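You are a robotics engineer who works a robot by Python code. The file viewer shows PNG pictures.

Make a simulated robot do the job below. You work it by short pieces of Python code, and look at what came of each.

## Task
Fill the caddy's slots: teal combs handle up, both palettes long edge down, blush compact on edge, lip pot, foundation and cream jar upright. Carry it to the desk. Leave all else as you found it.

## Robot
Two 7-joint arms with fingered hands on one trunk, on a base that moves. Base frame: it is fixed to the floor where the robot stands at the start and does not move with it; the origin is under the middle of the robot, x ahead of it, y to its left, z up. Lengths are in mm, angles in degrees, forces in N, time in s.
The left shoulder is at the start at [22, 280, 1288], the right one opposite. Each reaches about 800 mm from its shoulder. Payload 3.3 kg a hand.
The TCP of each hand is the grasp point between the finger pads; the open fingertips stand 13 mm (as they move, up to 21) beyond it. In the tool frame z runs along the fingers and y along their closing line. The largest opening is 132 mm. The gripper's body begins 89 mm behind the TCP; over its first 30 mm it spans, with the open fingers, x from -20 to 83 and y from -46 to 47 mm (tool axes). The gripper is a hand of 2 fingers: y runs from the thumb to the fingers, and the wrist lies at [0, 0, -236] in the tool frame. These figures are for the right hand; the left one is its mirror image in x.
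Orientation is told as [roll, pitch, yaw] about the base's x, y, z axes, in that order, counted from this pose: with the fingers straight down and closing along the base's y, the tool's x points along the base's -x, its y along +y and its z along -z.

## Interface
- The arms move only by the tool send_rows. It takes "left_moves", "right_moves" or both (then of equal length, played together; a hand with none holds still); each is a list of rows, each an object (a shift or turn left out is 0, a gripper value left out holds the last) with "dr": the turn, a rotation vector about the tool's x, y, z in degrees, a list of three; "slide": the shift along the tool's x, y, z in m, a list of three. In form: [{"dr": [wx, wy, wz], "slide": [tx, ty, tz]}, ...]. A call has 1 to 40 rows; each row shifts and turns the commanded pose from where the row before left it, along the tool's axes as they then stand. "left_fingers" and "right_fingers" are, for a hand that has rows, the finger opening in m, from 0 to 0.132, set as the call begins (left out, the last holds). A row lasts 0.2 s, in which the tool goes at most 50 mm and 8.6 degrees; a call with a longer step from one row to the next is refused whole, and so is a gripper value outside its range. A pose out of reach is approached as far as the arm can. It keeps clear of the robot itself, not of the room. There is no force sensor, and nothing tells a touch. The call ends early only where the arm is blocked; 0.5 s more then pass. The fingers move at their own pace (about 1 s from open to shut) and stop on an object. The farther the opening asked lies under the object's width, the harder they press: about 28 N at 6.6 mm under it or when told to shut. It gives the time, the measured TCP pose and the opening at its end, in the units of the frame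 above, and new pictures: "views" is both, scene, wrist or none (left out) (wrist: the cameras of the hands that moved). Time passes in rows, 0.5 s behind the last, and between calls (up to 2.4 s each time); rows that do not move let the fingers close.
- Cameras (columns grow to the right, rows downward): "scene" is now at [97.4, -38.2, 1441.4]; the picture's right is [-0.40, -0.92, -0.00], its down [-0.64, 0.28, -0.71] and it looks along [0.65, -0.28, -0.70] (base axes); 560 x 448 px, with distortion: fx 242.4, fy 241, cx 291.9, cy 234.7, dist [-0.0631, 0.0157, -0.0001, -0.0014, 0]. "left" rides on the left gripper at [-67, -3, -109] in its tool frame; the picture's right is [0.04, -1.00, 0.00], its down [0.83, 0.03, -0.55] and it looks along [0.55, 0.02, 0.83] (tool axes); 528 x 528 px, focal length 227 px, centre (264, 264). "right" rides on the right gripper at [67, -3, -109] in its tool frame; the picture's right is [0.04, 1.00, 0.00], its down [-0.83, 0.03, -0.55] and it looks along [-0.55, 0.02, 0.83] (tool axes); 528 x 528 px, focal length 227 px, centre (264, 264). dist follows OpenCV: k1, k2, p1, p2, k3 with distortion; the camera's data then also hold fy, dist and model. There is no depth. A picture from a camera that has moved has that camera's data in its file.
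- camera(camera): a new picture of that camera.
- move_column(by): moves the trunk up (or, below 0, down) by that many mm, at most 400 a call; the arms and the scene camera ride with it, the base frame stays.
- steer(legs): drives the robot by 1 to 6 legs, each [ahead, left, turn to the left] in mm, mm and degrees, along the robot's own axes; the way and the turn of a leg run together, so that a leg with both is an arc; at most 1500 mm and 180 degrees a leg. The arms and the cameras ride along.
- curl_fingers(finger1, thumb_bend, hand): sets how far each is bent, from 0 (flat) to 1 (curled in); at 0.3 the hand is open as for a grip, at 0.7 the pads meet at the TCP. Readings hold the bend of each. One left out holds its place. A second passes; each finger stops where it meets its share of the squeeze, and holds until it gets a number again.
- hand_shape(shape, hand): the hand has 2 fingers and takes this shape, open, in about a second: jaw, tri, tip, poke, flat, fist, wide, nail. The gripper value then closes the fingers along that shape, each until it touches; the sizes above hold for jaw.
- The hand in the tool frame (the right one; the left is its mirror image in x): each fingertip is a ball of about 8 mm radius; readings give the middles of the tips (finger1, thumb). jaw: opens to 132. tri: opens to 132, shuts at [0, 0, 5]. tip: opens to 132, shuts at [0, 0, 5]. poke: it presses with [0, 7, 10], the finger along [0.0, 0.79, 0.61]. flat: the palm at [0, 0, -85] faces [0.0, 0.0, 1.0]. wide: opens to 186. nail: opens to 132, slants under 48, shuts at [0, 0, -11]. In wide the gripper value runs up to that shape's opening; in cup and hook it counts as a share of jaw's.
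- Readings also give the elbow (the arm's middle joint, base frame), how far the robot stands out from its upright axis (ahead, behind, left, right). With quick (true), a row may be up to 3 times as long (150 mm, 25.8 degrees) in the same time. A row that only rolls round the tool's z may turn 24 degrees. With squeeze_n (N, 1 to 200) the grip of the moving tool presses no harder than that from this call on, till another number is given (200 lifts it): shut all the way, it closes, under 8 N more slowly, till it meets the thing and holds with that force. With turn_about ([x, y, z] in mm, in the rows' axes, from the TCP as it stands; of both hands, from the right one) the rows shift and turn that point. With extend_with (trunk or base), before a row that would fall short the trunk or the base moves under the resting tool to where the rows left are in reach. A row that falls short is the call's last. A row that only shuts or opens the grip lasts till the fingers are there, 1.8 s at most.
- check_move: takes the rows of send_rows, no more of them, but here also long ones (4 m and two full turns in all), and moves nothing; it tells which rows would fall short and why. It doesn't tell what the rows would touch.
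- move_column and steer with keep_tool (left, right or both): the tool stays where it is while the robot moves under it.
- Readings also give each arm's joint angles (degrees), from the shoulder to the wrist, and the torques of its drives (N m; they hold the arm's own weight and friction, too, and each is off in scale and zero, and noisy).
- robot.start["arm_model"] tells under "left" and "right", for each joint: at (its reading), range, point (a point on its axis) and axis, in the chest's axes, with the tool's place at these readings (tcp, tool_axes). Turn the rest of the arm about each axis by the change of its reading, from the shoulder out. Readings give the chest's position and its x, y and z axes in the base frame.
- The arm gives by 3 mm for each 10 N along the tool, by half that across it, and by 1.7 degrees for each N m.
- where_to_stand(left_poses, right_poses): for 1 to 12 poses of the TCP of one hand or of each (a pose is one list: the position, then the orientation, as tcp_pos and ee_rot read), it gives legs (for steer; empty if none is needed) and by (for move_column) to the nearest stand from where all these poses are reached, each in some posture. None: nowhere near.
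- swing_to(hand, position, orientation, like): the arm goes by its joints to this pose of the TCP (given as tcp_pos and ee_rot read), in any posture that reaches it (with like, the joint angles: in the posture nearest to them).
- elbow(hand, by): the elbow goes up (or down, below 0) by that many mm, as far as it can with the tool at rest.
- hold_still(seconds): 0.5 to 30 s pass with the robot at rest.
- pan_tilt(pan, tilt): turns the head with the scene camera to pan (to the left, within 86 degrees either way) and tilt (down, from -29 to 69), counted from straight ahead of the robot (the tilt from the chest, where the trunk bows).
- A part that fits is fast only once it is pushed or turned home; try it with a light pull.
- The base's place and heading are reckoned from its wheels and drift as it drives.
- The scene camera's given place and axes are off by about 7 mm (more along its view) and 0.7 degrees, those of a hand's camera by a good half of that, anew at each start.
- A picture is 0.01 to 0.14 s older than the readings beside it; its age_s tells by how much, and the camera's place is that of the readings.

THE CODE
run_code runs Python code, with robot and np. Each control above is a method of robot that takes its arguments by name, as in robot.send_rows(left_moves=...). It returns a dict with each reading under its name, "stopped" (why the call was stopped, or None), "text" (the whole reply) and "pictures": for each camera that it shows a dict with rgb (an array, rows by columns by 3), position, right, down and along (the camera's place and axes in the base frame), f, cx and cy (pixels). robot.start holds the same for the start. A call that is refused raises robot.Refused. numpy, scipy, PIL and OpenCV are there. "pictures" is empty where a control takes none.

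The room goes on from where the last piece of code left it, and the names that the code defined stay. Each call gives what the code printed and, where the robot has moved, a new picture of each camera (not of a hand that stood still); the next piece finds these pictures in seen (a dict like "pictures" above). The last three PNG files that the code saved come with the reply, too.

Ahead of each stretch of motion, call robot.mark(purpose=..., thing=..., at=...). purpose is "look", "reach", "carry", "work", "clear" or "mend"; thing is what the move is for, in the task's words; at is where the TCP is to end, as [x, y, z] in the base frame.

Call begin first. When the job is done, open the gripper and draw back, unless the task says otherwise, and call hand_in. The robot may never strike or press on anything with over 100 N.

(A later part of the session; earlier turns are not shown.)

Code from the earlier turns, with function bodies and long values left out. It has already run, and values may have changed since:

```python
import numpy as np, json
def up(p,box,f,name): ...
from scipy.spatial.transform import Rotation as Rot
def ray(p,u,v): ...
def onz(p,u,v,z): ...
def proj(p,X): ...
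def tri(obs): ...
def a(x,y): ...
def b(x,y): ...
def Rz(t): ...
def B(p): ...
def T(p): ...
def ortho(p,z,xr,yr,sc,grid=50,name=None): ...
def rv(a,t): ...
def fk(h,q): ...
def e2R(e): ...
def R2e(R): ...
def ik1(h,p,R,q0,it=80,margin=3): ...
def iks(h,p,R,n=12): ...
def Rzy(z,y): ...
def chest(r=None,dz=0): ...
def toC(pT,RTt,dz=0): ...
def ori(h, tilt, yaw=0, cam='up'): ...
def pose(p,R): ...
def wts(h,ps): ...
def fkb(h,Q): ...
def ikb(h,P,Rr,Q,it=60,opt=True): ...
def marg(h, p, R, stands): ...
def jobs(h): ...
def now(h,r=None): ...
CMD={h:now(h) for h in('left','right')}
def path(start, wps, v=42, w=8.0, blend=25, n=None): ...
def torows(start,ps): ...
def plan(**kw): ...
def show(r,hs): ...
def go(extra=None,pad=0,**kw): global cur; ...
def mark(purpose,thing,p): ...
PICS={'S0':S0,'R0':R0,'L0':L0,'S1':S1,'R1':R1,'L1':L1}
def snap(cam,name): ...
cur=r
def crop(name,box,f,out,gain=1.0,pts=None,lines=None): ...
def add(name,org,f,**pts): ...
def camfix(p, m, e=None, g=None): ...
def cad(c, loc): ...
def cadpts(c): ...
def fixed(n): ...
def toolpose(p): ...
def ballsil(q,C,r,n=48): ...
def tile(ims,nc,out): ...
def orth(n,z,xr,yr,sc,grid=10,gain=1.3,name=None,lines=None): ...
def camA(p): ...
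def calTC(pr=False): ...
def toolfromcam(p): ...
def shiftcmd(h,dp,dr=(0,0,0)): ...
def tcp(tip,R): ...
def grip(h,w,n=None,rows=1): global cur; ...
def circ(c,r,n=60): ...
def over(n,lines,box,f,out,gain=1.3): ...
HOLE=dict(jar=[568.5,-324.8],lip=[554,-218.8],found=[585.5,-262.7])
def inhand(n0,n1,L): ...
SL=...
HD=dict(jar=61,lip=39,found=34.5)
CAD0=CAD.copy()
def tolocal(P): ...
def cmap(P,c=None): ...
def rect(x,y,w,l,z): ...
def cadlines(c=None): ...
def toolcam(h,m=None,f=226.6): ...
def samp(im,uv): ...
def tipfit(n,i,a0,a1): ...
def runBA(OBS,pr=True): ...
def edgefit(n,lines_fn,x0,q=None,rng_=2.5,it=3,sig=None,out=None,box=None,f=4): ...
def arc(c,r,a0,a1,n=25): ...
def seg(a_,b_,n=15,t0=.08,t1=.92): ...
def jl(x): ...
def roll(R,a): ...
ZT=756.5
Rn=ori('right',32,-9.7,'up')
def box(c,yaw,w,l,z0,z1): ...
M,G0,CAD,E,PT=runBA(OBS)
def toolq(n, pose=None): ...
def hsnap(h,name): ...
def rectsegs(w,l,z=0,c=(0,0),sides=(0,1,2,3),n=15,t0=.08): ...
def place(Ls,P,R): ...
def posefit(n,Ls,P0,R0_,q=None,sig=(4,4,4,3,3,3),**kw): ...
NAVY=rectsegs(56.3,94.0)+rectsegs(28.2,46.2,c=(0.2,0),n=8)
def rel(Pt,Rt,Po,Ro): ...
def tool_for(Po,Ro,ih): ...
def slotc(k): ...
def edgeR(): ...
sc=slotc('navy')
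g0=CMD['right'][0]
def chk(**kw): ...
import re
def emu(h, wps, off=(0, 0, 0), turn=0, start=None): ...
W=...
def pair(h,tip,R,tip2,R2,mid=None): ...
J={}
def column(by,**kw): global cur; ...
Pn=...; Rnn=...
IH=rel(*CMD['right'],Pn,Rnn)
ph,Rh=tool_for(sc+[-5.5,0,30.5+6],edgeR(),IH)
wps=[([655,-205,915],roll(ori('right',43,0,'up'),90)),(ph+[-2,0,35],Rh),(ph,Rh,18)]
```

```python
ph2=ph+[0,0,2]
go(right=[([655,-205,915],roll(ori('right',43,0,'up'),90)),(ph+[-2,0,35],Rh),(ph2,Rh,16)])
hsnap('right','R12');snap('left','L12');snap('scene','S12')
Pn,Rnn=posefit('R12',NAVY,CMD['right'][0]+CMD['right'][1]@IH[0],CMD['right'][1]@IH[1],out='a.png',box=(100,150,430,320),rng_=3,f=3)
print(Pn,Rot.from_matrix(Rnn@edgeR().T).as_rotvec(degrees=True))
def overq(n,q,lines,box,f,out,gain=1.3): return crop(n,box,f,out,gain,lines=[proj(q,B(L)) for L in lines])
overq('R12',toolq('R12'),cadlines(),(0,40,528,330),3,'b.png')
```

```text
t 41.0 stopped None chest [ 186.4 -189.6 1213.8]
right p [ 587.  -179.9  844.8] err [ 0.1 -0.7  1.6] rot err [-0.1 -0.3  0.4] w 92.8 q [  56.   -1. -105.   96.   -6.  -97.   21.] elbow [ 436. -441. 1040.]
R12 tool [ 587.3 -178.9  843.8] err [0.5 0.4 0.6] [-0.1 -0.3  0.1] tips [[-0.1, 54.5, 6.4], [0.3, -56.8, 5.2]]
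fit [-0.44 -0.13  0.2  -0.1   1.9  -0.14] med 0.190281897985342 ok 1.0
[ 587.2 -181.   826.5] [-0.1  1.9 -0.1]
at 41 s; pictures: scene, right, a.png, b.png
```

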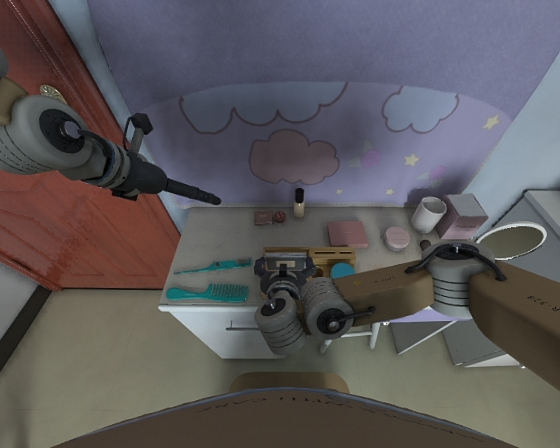

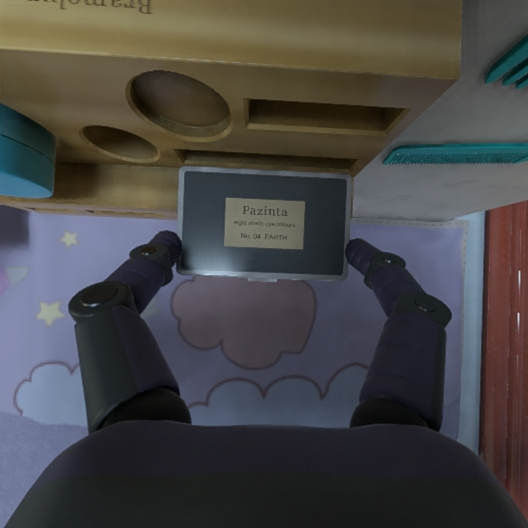

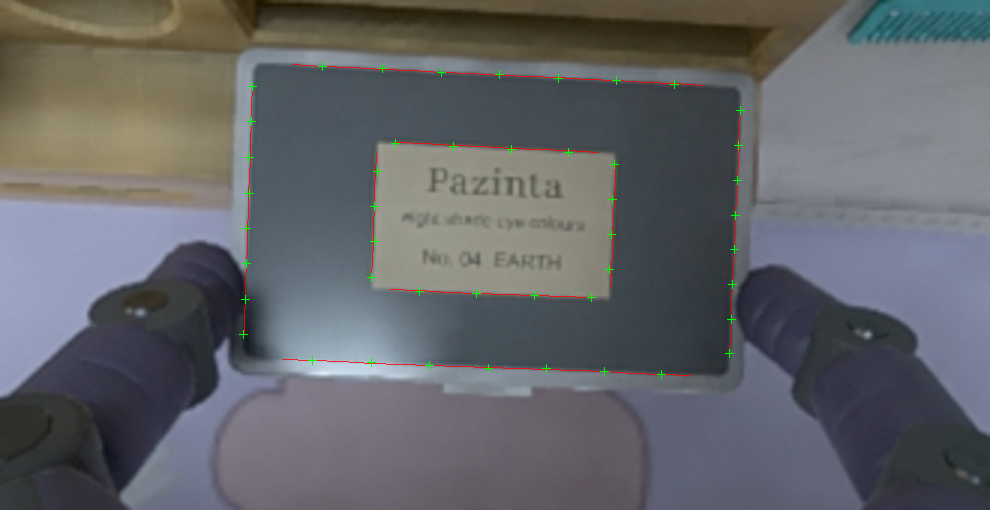

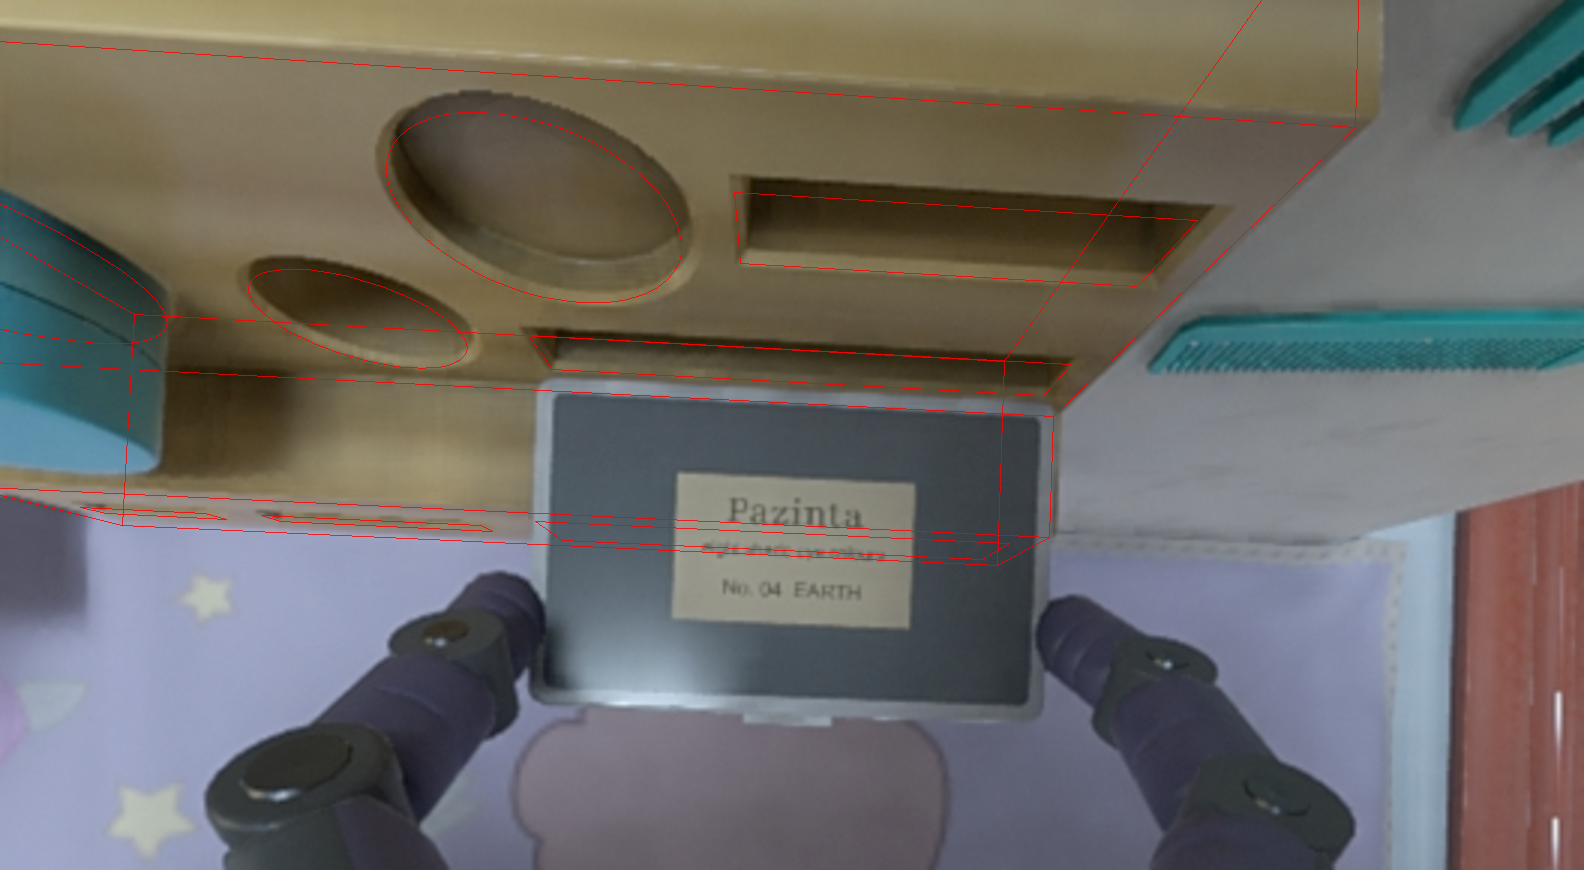

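```python
def CL(spec,c=None,ch=1.5):
    # chosen caddy edges in the table frame
    c=CAD if c is None else c;P=cadpts(c);out=[]
    for it in spec:
        if it[0] in P: out.append(seg(P[it[0]],P[it[1]],it[4] if len(it)>4 else 14,it[2],it[3]))
        elif it[0] in SL:
            x,y,w,l,u=SL[it[0]];r_=cmap(rect(x,y,w+2*ch,l+2*ch,CAD0[3]+c[8 if u else 7]),c)
            i='LBRF'.index(it[1]);t0,t1=(it[2],it[3]) if len(it)>2 else (.15,.85);out.append(seg(r_[i],r_[i+1],10 if i%2 else 5,t0,t1))
        else:
            k=it[0][2:];out.append(cmap(arc(HOLE[k]+[CAD0[3]+c[7]],HD[k]/2+ch,it[1],it[2],16),c))
    return out
def locate(n,spec,init=(0,0,0),box=(0,0,528,400),f=3,out='b.png',rng_=3,sig=(3,3,3,.3,.3,.5,.5),ch=1.5):
    # caddy pose as seen from the commanded hand pose: shift, turn about its middle, chamfer
    C=cad(CAD,[60,120,30])[0]
    def F(x,P): return (np.array(P)-C)@Rot.from_rotvec(x[3:6],degrees=True).as_matrix().T+C+x[:3]
    x0=np.r_[init,0,0,0,ch]
    x=edgefit(n,lambda x:[F(x,L) for L in CL(spec,ch=x[6])],x0,q=toolq(n),sig=np.array(sig),out=out,box=box,f=f,rng_=rng_)
    return lambda P:F(x,P),x
spec=[('cFL','cFR',.02,.55,25),('cFL','cML',.1,.9),('bFL','cFL',.4,.9,6),('cML','cMR',.52,.68,6),('blush','F'),('blush','L'),('navy','F'),('o_lip',70,290),('o_lip',-60,60),('o_found',100,260)]
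F12,x12=locate('R12',spec,init=(-1.5,.3,-1.2),box=(0,20,528,260))
print('slot',F12(slotc('navy')),'palette bottom mid',Pn+Rnn@[30.5,0,-5.5],'top mid',Pn+Rnn@[-30.5,0,-5.5])
print('stars',proj(toolq('R12'),B(F12(np.array([PT['st1'],PT['st2']])))),np.array([[208,597],[148,820]])/3-.5+[0,40])
crop('L12',(330,130,528,300),6,'c.png',1.3)
```

```text
fit [-1.84  1.05 -0.3   0.06  0.4   0.07  1.3 ] med 0.2290101112602146 ok 0.82
slot [ 591.2 -179.8  787.5] palette bottom mid [ 591.6 -181.1  795.8] top mid [ 593.7 -181.   856.8]
stars [[164.7 242.6]
 [ 69.3 238.3]] [[ 68.8 238.5]
 [ 48.8 312.8]]
at 41 s; pictures: b.png, c.png
```

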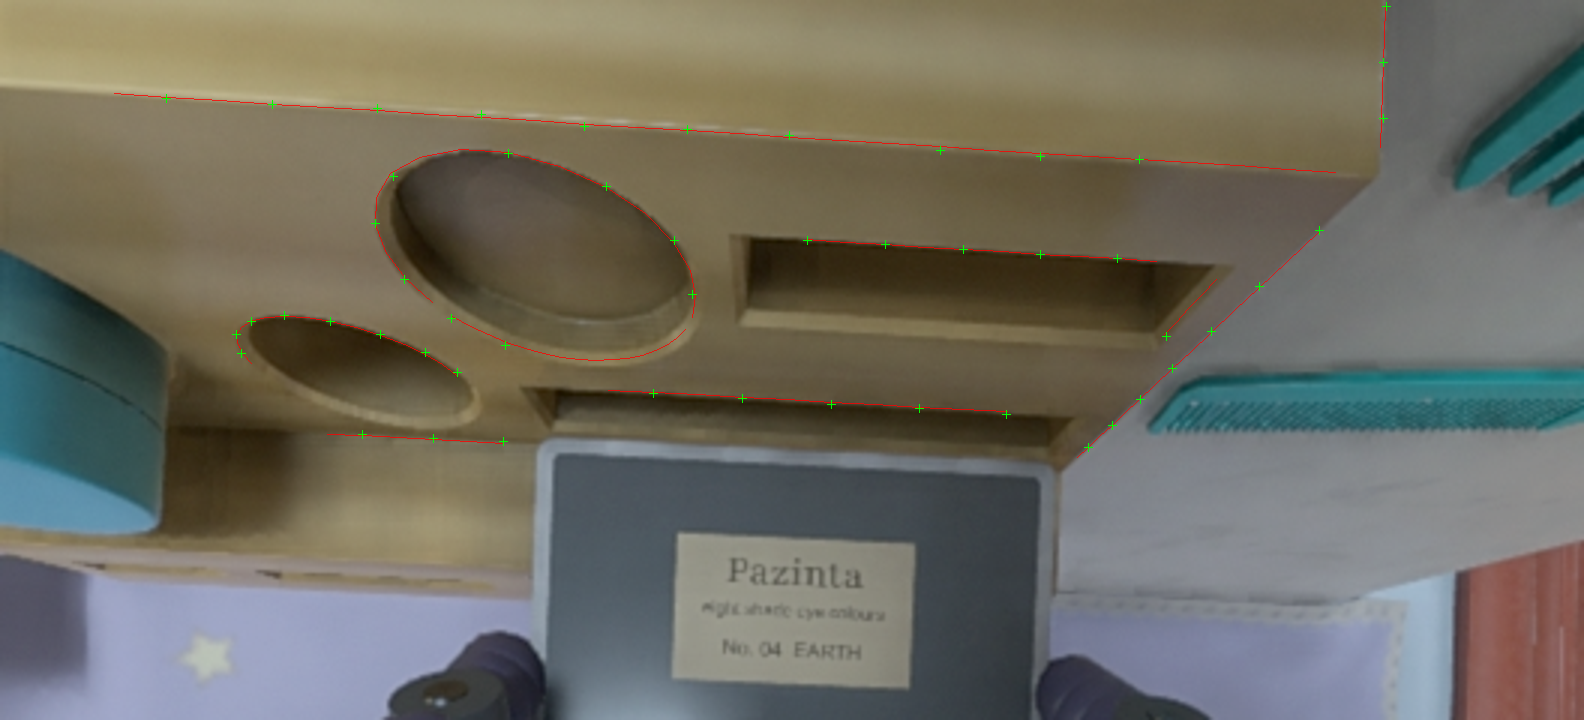

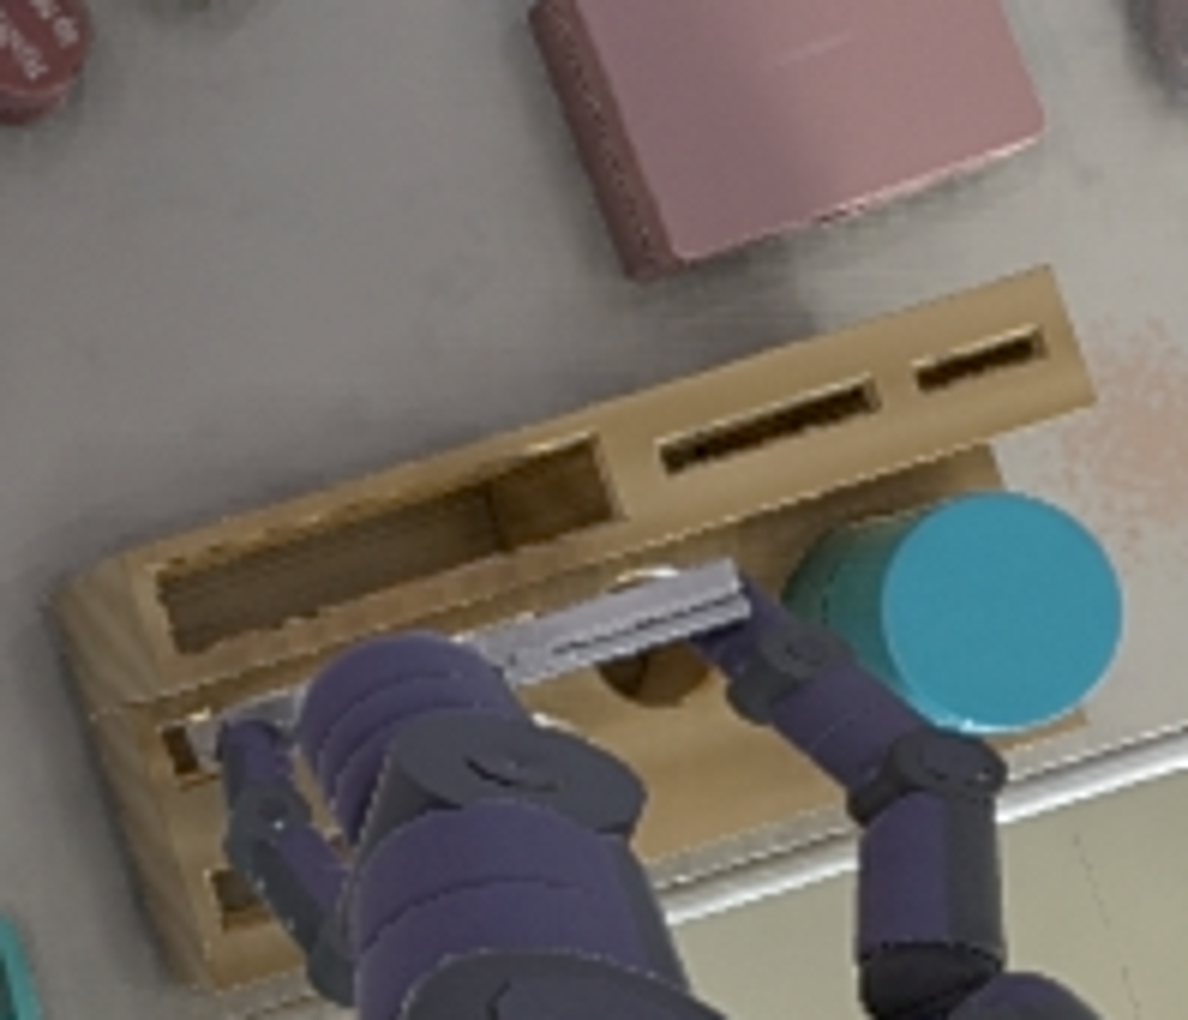

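```python
PICS['L12']['cmd']=CMD['left']
specL=[('uBL','uBR',.05,.95,25),('uFR','uBR',.1,.9,6),('uFL','uFR',.85,.98,5),('bBL','bFL',.1,.9,10),('bBL','uBL',.1,.9,6),('pink','R'),('wide','F'),('tail','F'),('cFL','cFR',.02,.08,4)]
FL,xl=locate('L12',specL,box=(330,160,528,300),f=6,out='b.png')
def invF(F,P):
    P=np.array(P);X=P.copy()
    for _ in range(4): X=X+(P-F(X))
    return X
bx=[L@Rnn.T+Pn for L in box([0,0],0,61,100,-11,0)]
overq('L12',toolq('L12'),[FL(invF(F12,L)) for L in bx]+[FL(cadlines()[9])],(345,205,475,275),10,'a.png')
```

```text
fit [-0.14 -0.59  2.09 -0.58  0.01 -0.15  0.86] med 0.10431582728552458 ok 0.89
at 41 s; pictures: b.png, a.png
```

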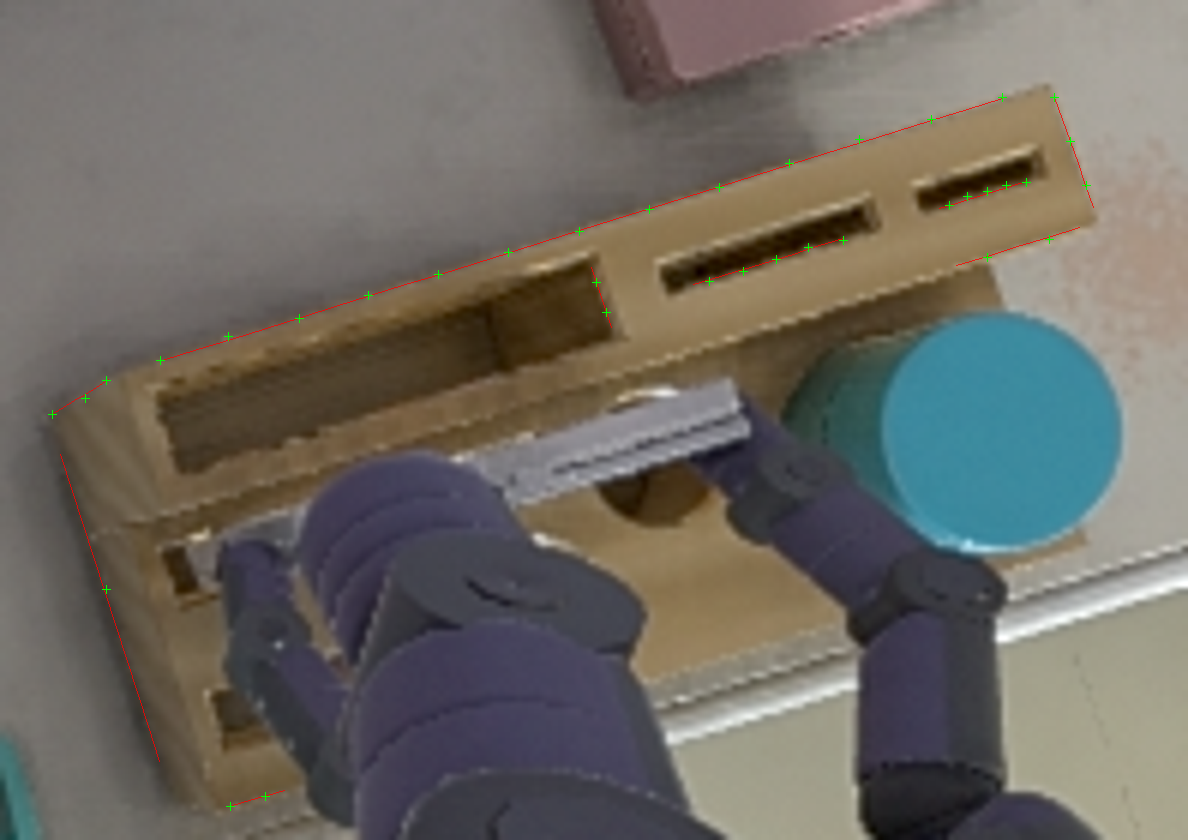

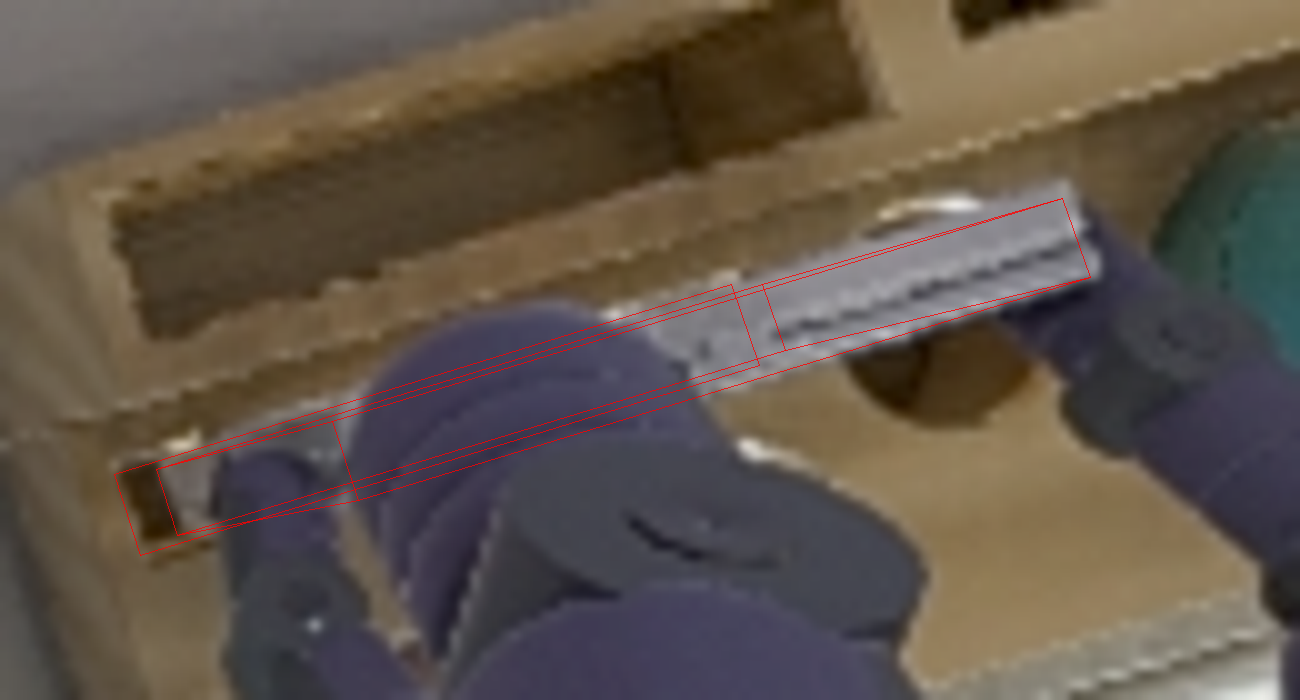

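```python
IH=rel(*CMD['right'],Pn,Rnn)
Rc=Rot.from_rotvec(x12[3:6],degrees=True).as_matrix()
s12=F12(slotc('navy'))
def navyat(dz): return tool_for(s12+[-6.2,0,30.5+dz],Rc@edgeR(),IH)
pa,Ra=navyat(3);pb,Rb=navyat(-8)
go(right=[(pa,Ra,4),(pb,Rb,5)])
hsnap('right','R13')
Pn,Rnn=posefit('R13',NAVY[:1]+NAVY[2:],CMD['right'][0]+CMD['right'][1]@IH[0],CMD['right'][1]@IH[1],out='a.png',box=(100,100,430,320),rng_=3,f=3)
print(rel(*CMD['right'],Pn,Rnn)[0],IH[0],Rot.from_matrix(Rnn@edgeR().T).as_rotvec(degrees=True),cur['right_joint torques'])
```

```text
t 42.4 stopped None chest [ 186.4 -189.5 1213.8]
right p [ 585.  -179.4  823.9] err [ 0.7 -1.3 -2.8] rot err [-0.2  0.1 -0. ] w 92.8 q [  57.   -3. -110.   93.   -6.  -95.   25.] elbow [ 435. -436. 1042.]
R13 tool [ 583.3 -178.   826. ] err [-1.   0.1 -0.8] [-0.1  0.   0.1] tips [[-0.1, 54.5, 6.4], [0.3, -56.8, 5.2]]
fit [ 0.11 -0.03  0.01  0.03 -0.74  0.13] med 0.1925918526435003 ok 1.0
[13.5 -1.7  9.8] [13.6 -1.7  9.7] [ 0.1 -0.3  0.2] [10.63, -3.5, 4.78, 2.32, 0.6, -0.25, 0.05]
at 42 s; pictures: scene, right, a.png
```

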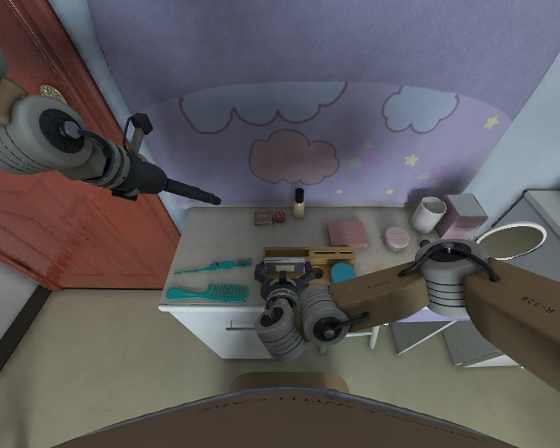

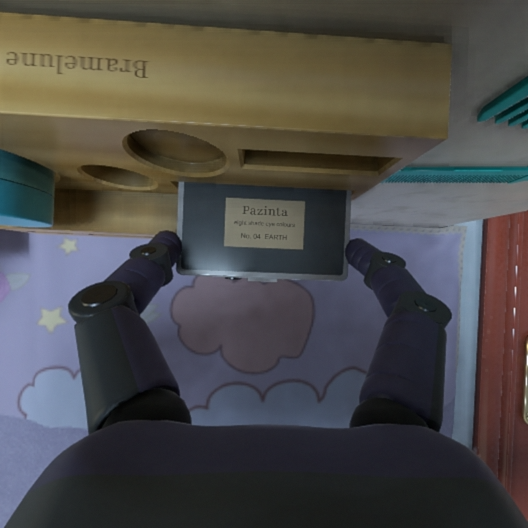

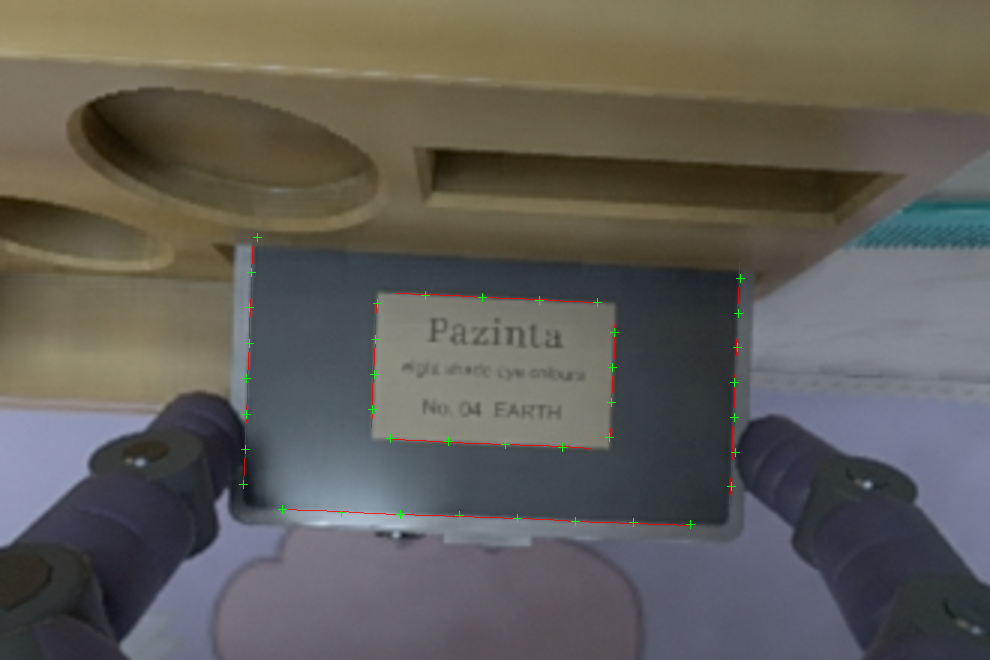

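```python
pb,Rb=navyat(-24.5)
go(right=[(pb,Rb,8)])
mark('clear','navy palette',pb+[-30,0,60])
grip('right',0.114,rows=2)
hsnap('right','R14')
Rl=ori('right',50,35,'up')
wr=[(pb+[-22,0,55],Rb,28),([610,-280,915],roll(ori('right',52,15,'down'),-90)),([640,-340,945],Rl)]
Rb_=ori('left',45,5,'up');cb=np.array([801,-107.7,ZT+8]);db=Rz(np.radians(5))@[1,0,0]
gb=tcp(cb-15*db,Rb_)
wl=[(gb+[-55,5,190],Rb_)]
chk(right=wr);chk(left=wl)
```

```text
t 43.5 stopped None chest [ 186.4 -189.5 1213.8]
right p [ 584.3 -177.6  809.5] err [ 0.   0.5 -0.7] rot err [-0.2  0.   0.1] w 92.7 q [  56.   -4. -113.   89.   -5.  -93.   27.] elbow [ 431. -427. 1043.]
t 44.7 stopped None chest [ 186.4 -189.5 1213.8]
right p [ 584.1 -177.6  809.2] err [-0.2  0.5 -1. ] rot err [-0.1  0.   0.1] w 116.3 q [  56.   -4. -113.   89.   -5.  -93.   27.] elbow [ 431. -427. 1043.]
R14 tool [ 583.3 -177.1  808.2] err [-1.  1. -2.] [-0.1  0.1 -0. ] tips [[-0.4, 65.7, 6.0], [-0.5, -66.3, 4.4]]
29 rows: ok
6 rows: ok
at 45 s; pictures: scene, right
```

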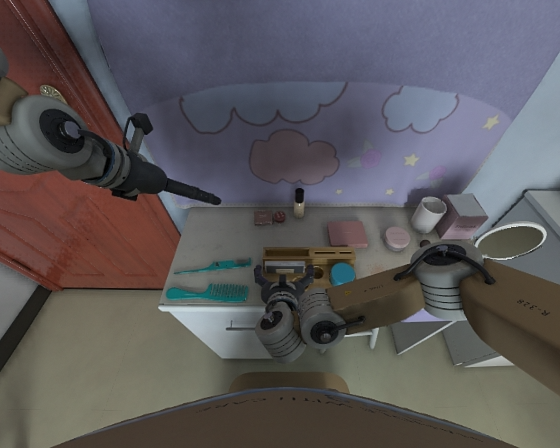

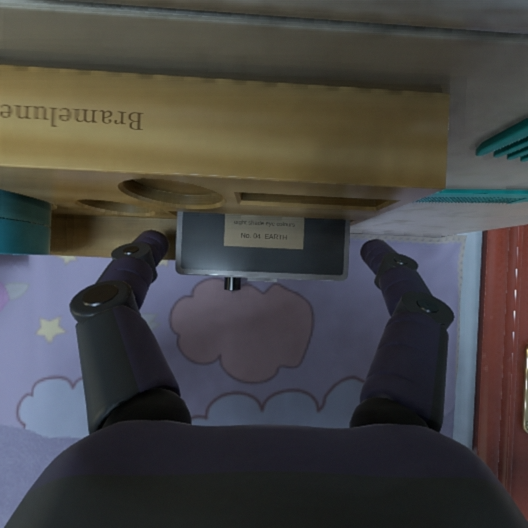

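```python
go(right=wr[:1])
mark('reach','blush compact',gb)
wl=[(gb+[-45,5,85],Rb_)]
chk(right=wr[1:],left=wl)
go(right=wr[1:],left=wl,extra=dict(left_fingers=0.070,right_fingers=0.056))
hsnap('left','L15');hsnap('right','R15');snap('scene','S15')
def orthq(n,q,z,xr,yr,sc,**kw):
    global fixed
    f0=fixed;fixed=lambda n_:q
    try: return orth(n,z,xr,yr,sc,**kw)
    finally: fixed=f0
tile([orthq('L15',toolq('L15'),z,(760,850),(-190,-65),7) for z in(768.5,772)],1,'a.png')
```

```text
t 46.0 stopped None chest [ 186.3 -189.5 1213.8]
right p [ 559.8 -177.3  864.4] err [-2.5  0.8 -0.8] rot err [-0.1  0.1  0.1] w 116.5 q [  56.   -2. -106.  102.   -6. -104.   21.] elbow [ 434. -436. 1040.]
27 rows: ok
t 52.5 stopped None chest [ 187.9 -192.5 1212.3]
left p [ 738.9 -105.2  851.5] err [ 1.4 -0.9 -1.5] rot err [ 0.1 -0.2  0.5] w 71.0 q [  85.   -0. -113.   74.  -57.  -44. -102.] elbow [ 494.   58. 1169.]
right p [ 639.5 -340.4  945. ] err [-0.5 -0.4  0. ] rot err [ 0.1 -0.2  0.3] w 55.2 q [  64.   50.  -72.  124.  -46.  -38. -169.] elbow [ 387. -676. 1124.]
L15 tool [ 738.9 -104.4  851.9] err [ 1.3 -0.1 -1.1] [ 0.1 -0.1  0.5] tips [[-0.3, 43.1, 4.6], [0.3, -43.6, 5.6]]
R15 tool [ 639.6 -341.4  944.9] err [-0.4 -1.4 -0.1] [ 0.1 -0.1  0.2] tips [[0.2, 36.8, 4.7], [0.6, -35.7, 5.4]]
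at 53 s; pictures: scene, right, left, a.png
```

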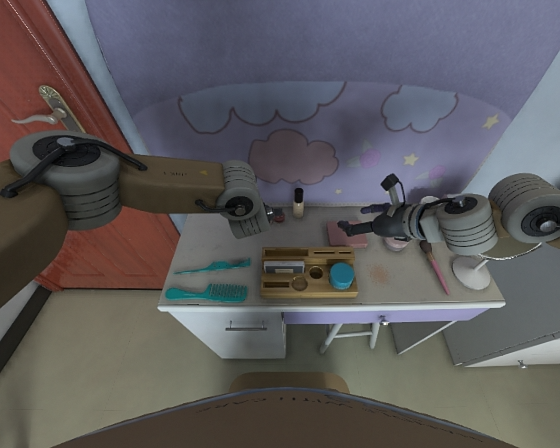

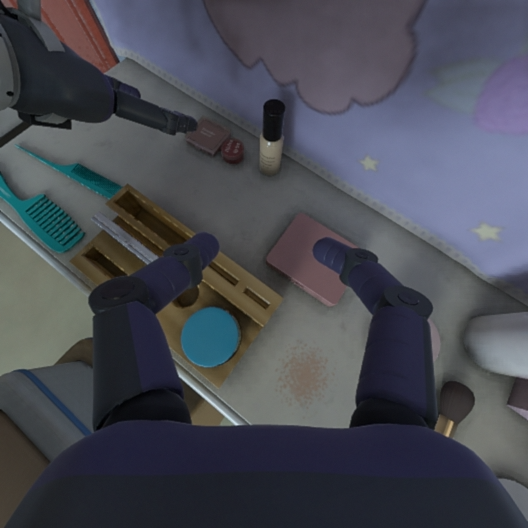

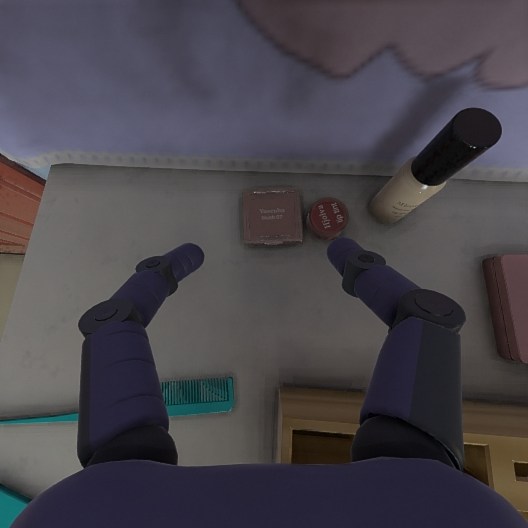

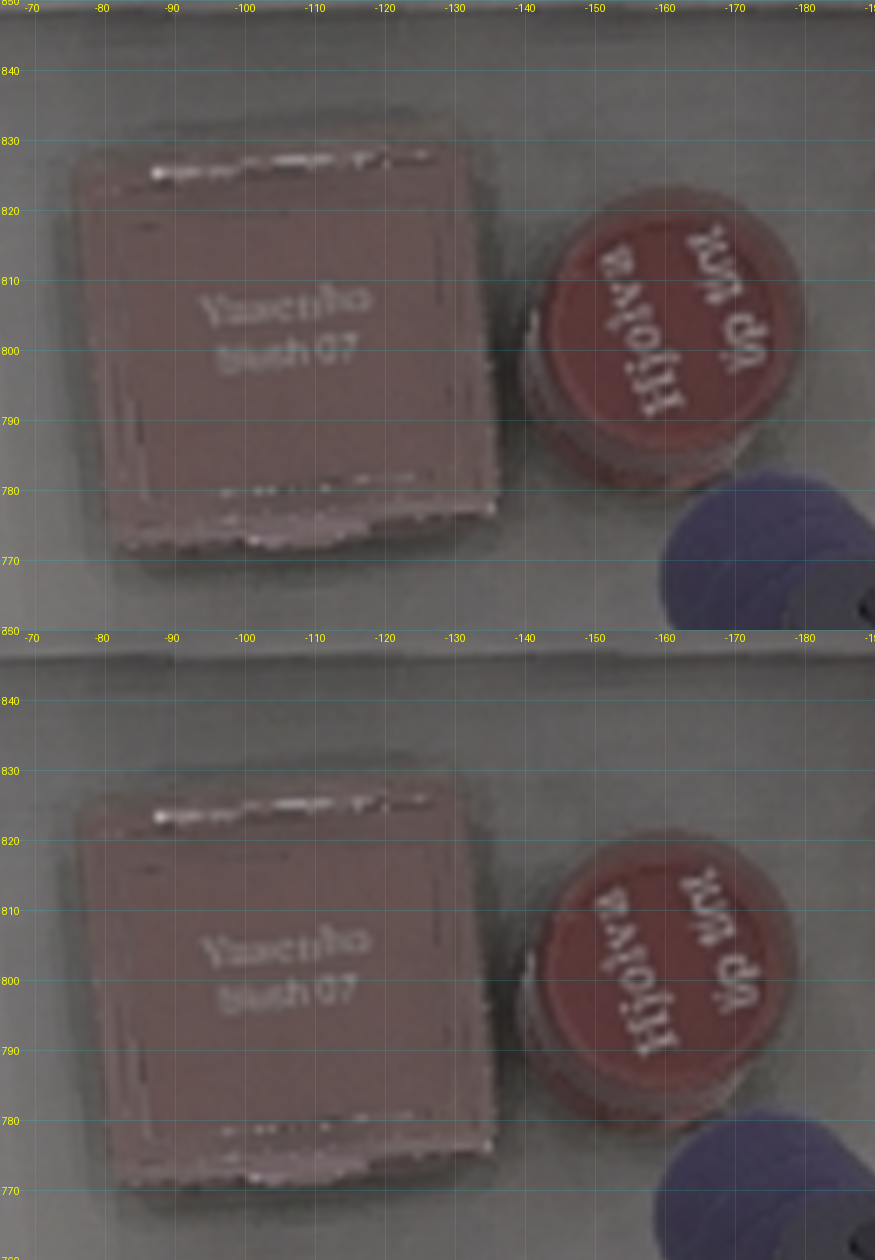

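```python
for t,yw in((50,-62),(55,-62)):
    Rl=ori('left',t,yw,'up');gl=tcp([803.5,-160,768],Rl);Rl2=ori('left',t,-10,'up');pl=tcp([554,-219,796],Rl2)
    W_=[(gl+[0,0,60],Rl),(gl,Rl),(gl+[0,0,90],Rl),(pl+[30,20,70],Rl2),(pl+[0,0,15],Rl2),(pl,Rl2)]
    print(t,yw,[emu('left',W_,np.array([0,0,dz])) for dz in(-60,-90,-120,-150)])
    print('  place only',[emu('left',W_[3:],np.array([0,0,dz])) for dz in(0,-30,-60)])
print('pink',[emu('right',J['pink R'][1],np.array([0,0,dz])) for dz in(-90,-40,0,30,60)])
for k in('blush L40 -1','blush L50 -1','blush L40 1','blush L50 1'): print(k,[emu('left',J[k][1],np.array([0,0,dz])) for dz in(-90,-40,0,30)])
```

```text
50 -62 ['2, 4, 5, 6:(1 is at the shoulder)', "4, 5, 6: meet the robot's body", "4, 5, 6: meet the robot's body", "4, 5, 6: meet the robot's body"]
  place only ['ok', 'ok', 'ok']
55 -62 ['2, 4, 5, 6:(1 is at the shoulder)', "4, 5, 6: meet the robot's body", "4, 5, 6: meet the robot's body", "4, 5, 6: meet the robot's body"]
  place only ['ok', 'ok', 'ok']
pink ["5, 6: meet the robot's body", "5, 6: meet the robot's body", "5, 6: meet the robot's body", "5, 6: meet the robot's body", 'ok']
blush L40 -1 ["5, 6: meet the robot's body", 'ok', 'ok', 'ok']
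blush L50 -1 ["5, 6: meet the robot's body", 'ok', 'ok', 'ok']
blush L40 1 ["5, 6: meet the robot's body", "5, 6: meet the robot's body", "5, 6: meet the robot's body", "5, 6: meet the robot's body"]
blush L50 1 ["5, 6: meet the robot's body", "5, 6: meet the robot's body", "5, 6: meet the robot's body", "5, 6: meet the robot's body"]
at 53 s; pictures: scene
```

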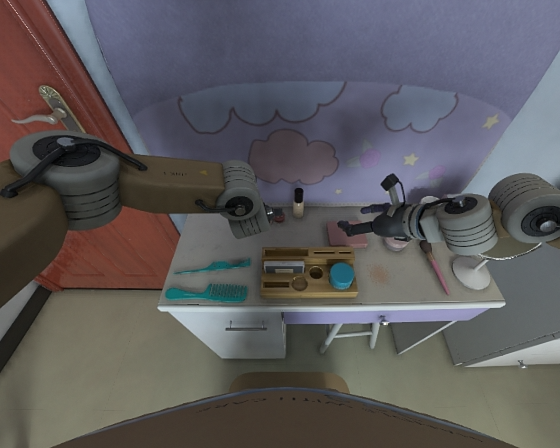

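```python
Rl=ori('left',50,-62,'up');gl=tcp([803,-159.7,768],Rl)
mark('reach','lip pot',gl)
column(-100,keep_tool='left')
wl=[(gl+[-4,3,38],Rl)]
chk(left=wl+[(gl,Rl)])
go(left=wl,extra=dict(left_fingers=0.046))
hsnap('left','L16');hsnap('right','R16');snap('scene','S16')
tile([orthq('L16',toolq('L16'),z,(760,860),(-200,-65),7) for z in(767.5,772)],1,'a.png')
crop('R16',(130,80,330,240),6,'b.png',1.3)
```

```text
t 54.7 stopped None chest [ 194.8 -192.5 1111.3]
left p [ 738.8 -104.1  852.6] err [ 1.3  0.2 -0.4] rot err [-0.  -0.3  0.3] w 71.0 q [  98.    2. -103.   84.  -76.  -39.  -92.] elbow [ 501.   68. 1129.]
right p [ 639.2 -340.5  845.4] err [-0.8 -0.5  0.4] rot err [ 0.1 -0.2  0.3] w 55.2 q [  59.   48.  -62.  126.  -52.  -40. -169.] elbow [ 390. -674. 1002.]
11 rows: ok
t 57.1 stopped None chest [ 195.1 -192.  1111.3]
left p [ 799.8 -153.4  808.9] err [ 2.6 -0.1 -0.3] rot err [-0.  -0.4 -0. ] w 45.0 q [  92.   12. -126.   53.   -5.   23. -174.] elbow [ 502.  122. 1090.]
L16 tool [ 800.7 -154.1  810.5] err [ 3.5 -0.8  1.3] [ 0.  -0.3  0. ] tips [[0.0, 31.5, 5.3], [0.0, -31.4, 4.7]]
R16 tool [ 639.4 -340.7  845.1] err [-0.6 -0.7  0.1] [ 0.2 -0.1  0.3] tips [[0.2, 36.8, 4.7], [0.6, -35.7, 5.4]]
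at 57 s; pictures: scene, right, left, a.png, b.png
```

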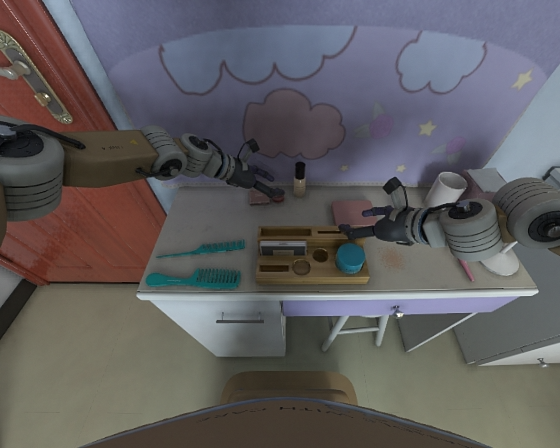

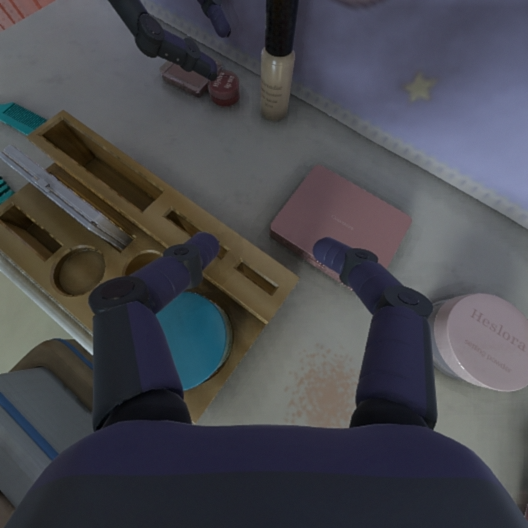

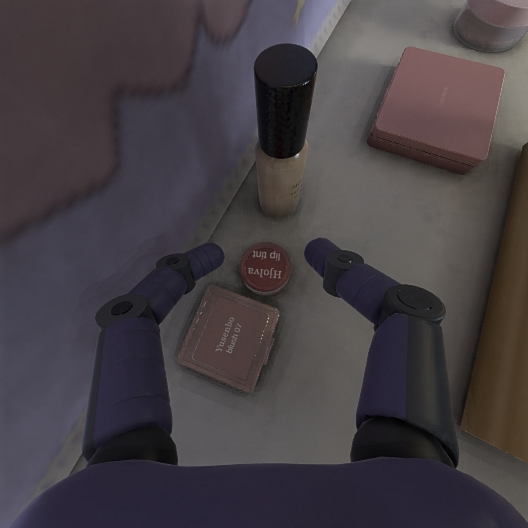

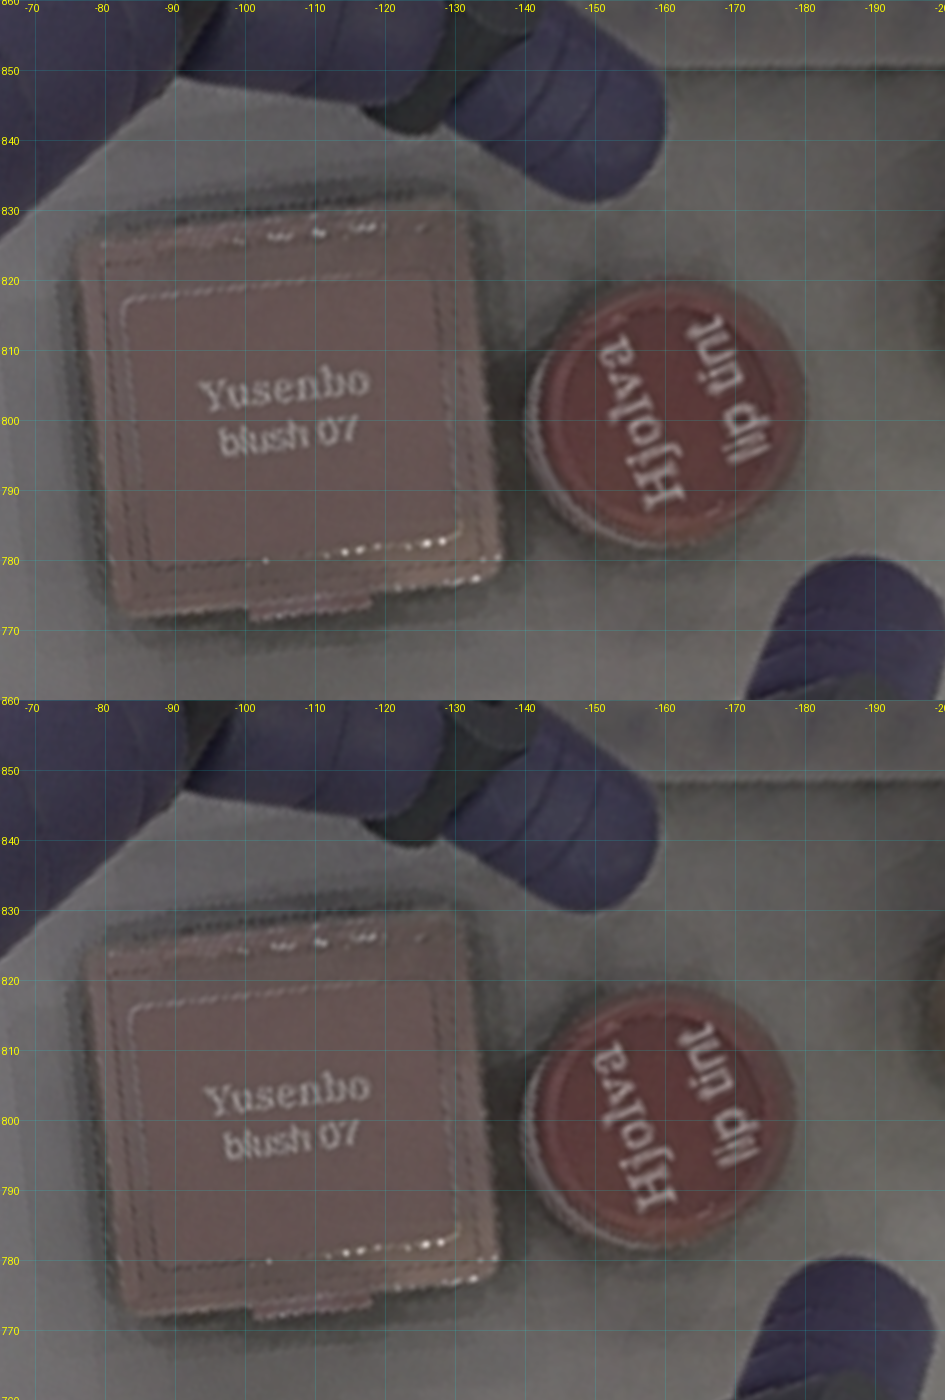

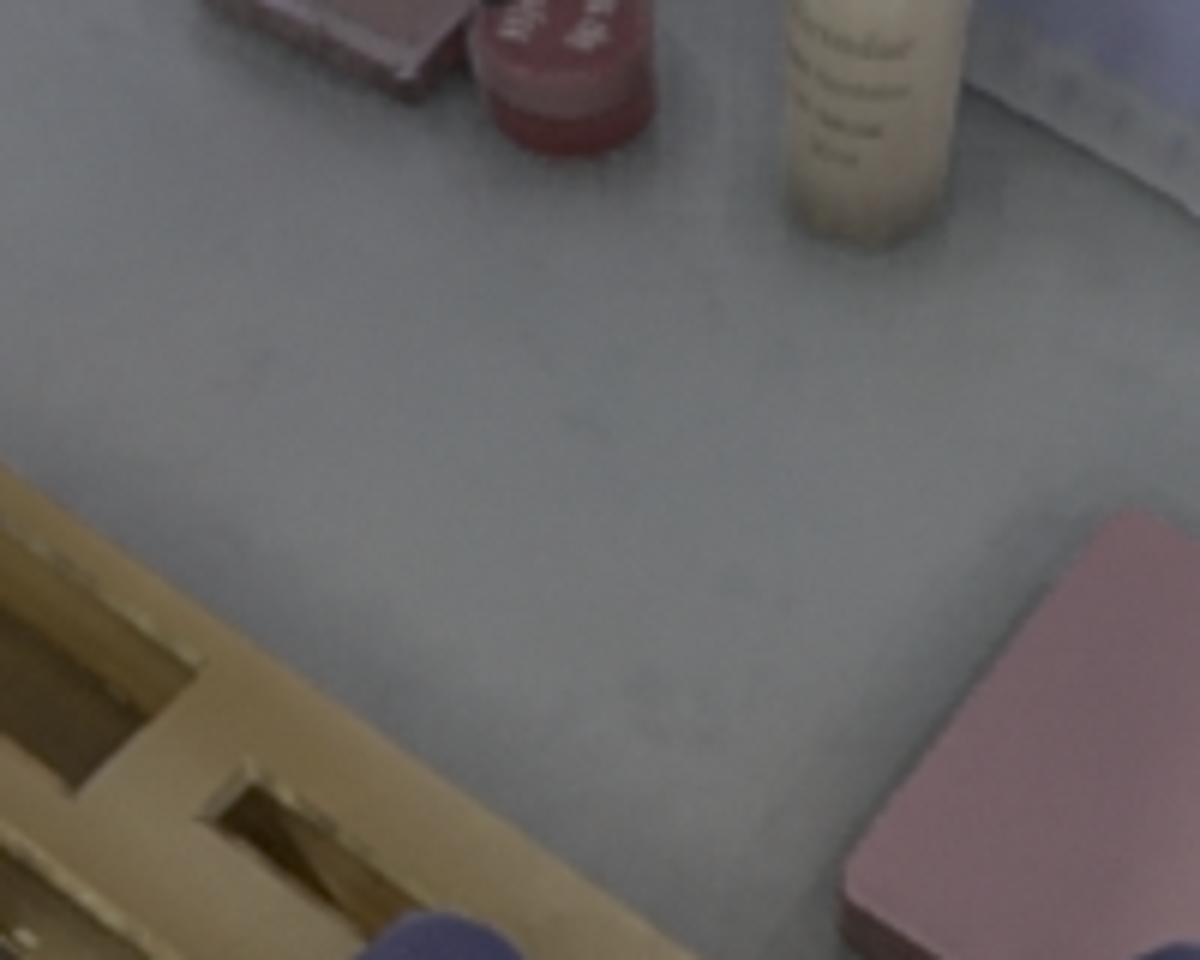

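```python
gl=tcp([800.3,-159.7,767.7],Rl)
chk(left=[(gl,Rl)])
go(left=[(gl+[0,0,12],Rl,16),(gl,Rl,7)])
hsnap('left','L17');snap('right','R17')
tile([crop('L17',(160,170,370,380),3,'a.png',1.3),crop('R17',(150,20,255,125),6,'a.png',1.3)],2,'a.png')
```

```text
2 rows: ok
t 59.1 stopped None chest [ 195.  -192.  1111.3]
left p [ 799.9 -154.8  771.1] err [1.4 1.5 0.2] rot err [ 0.  -0.3  0.1] w 45.0 q [  86.    9. -128.   46.   -1.   24. -174.] elbow [ 498.  109. 1059.]
L17 tool [ 799.5 -156.4  772.3] err [ 1.  -0.   1.4] [ 0.1 -0.4  0.2] tips [[0.0, 31.5, 5.3], [0.0, -31.4, 4.7]]
at 59 s; pictures: scene, left, a.png
```

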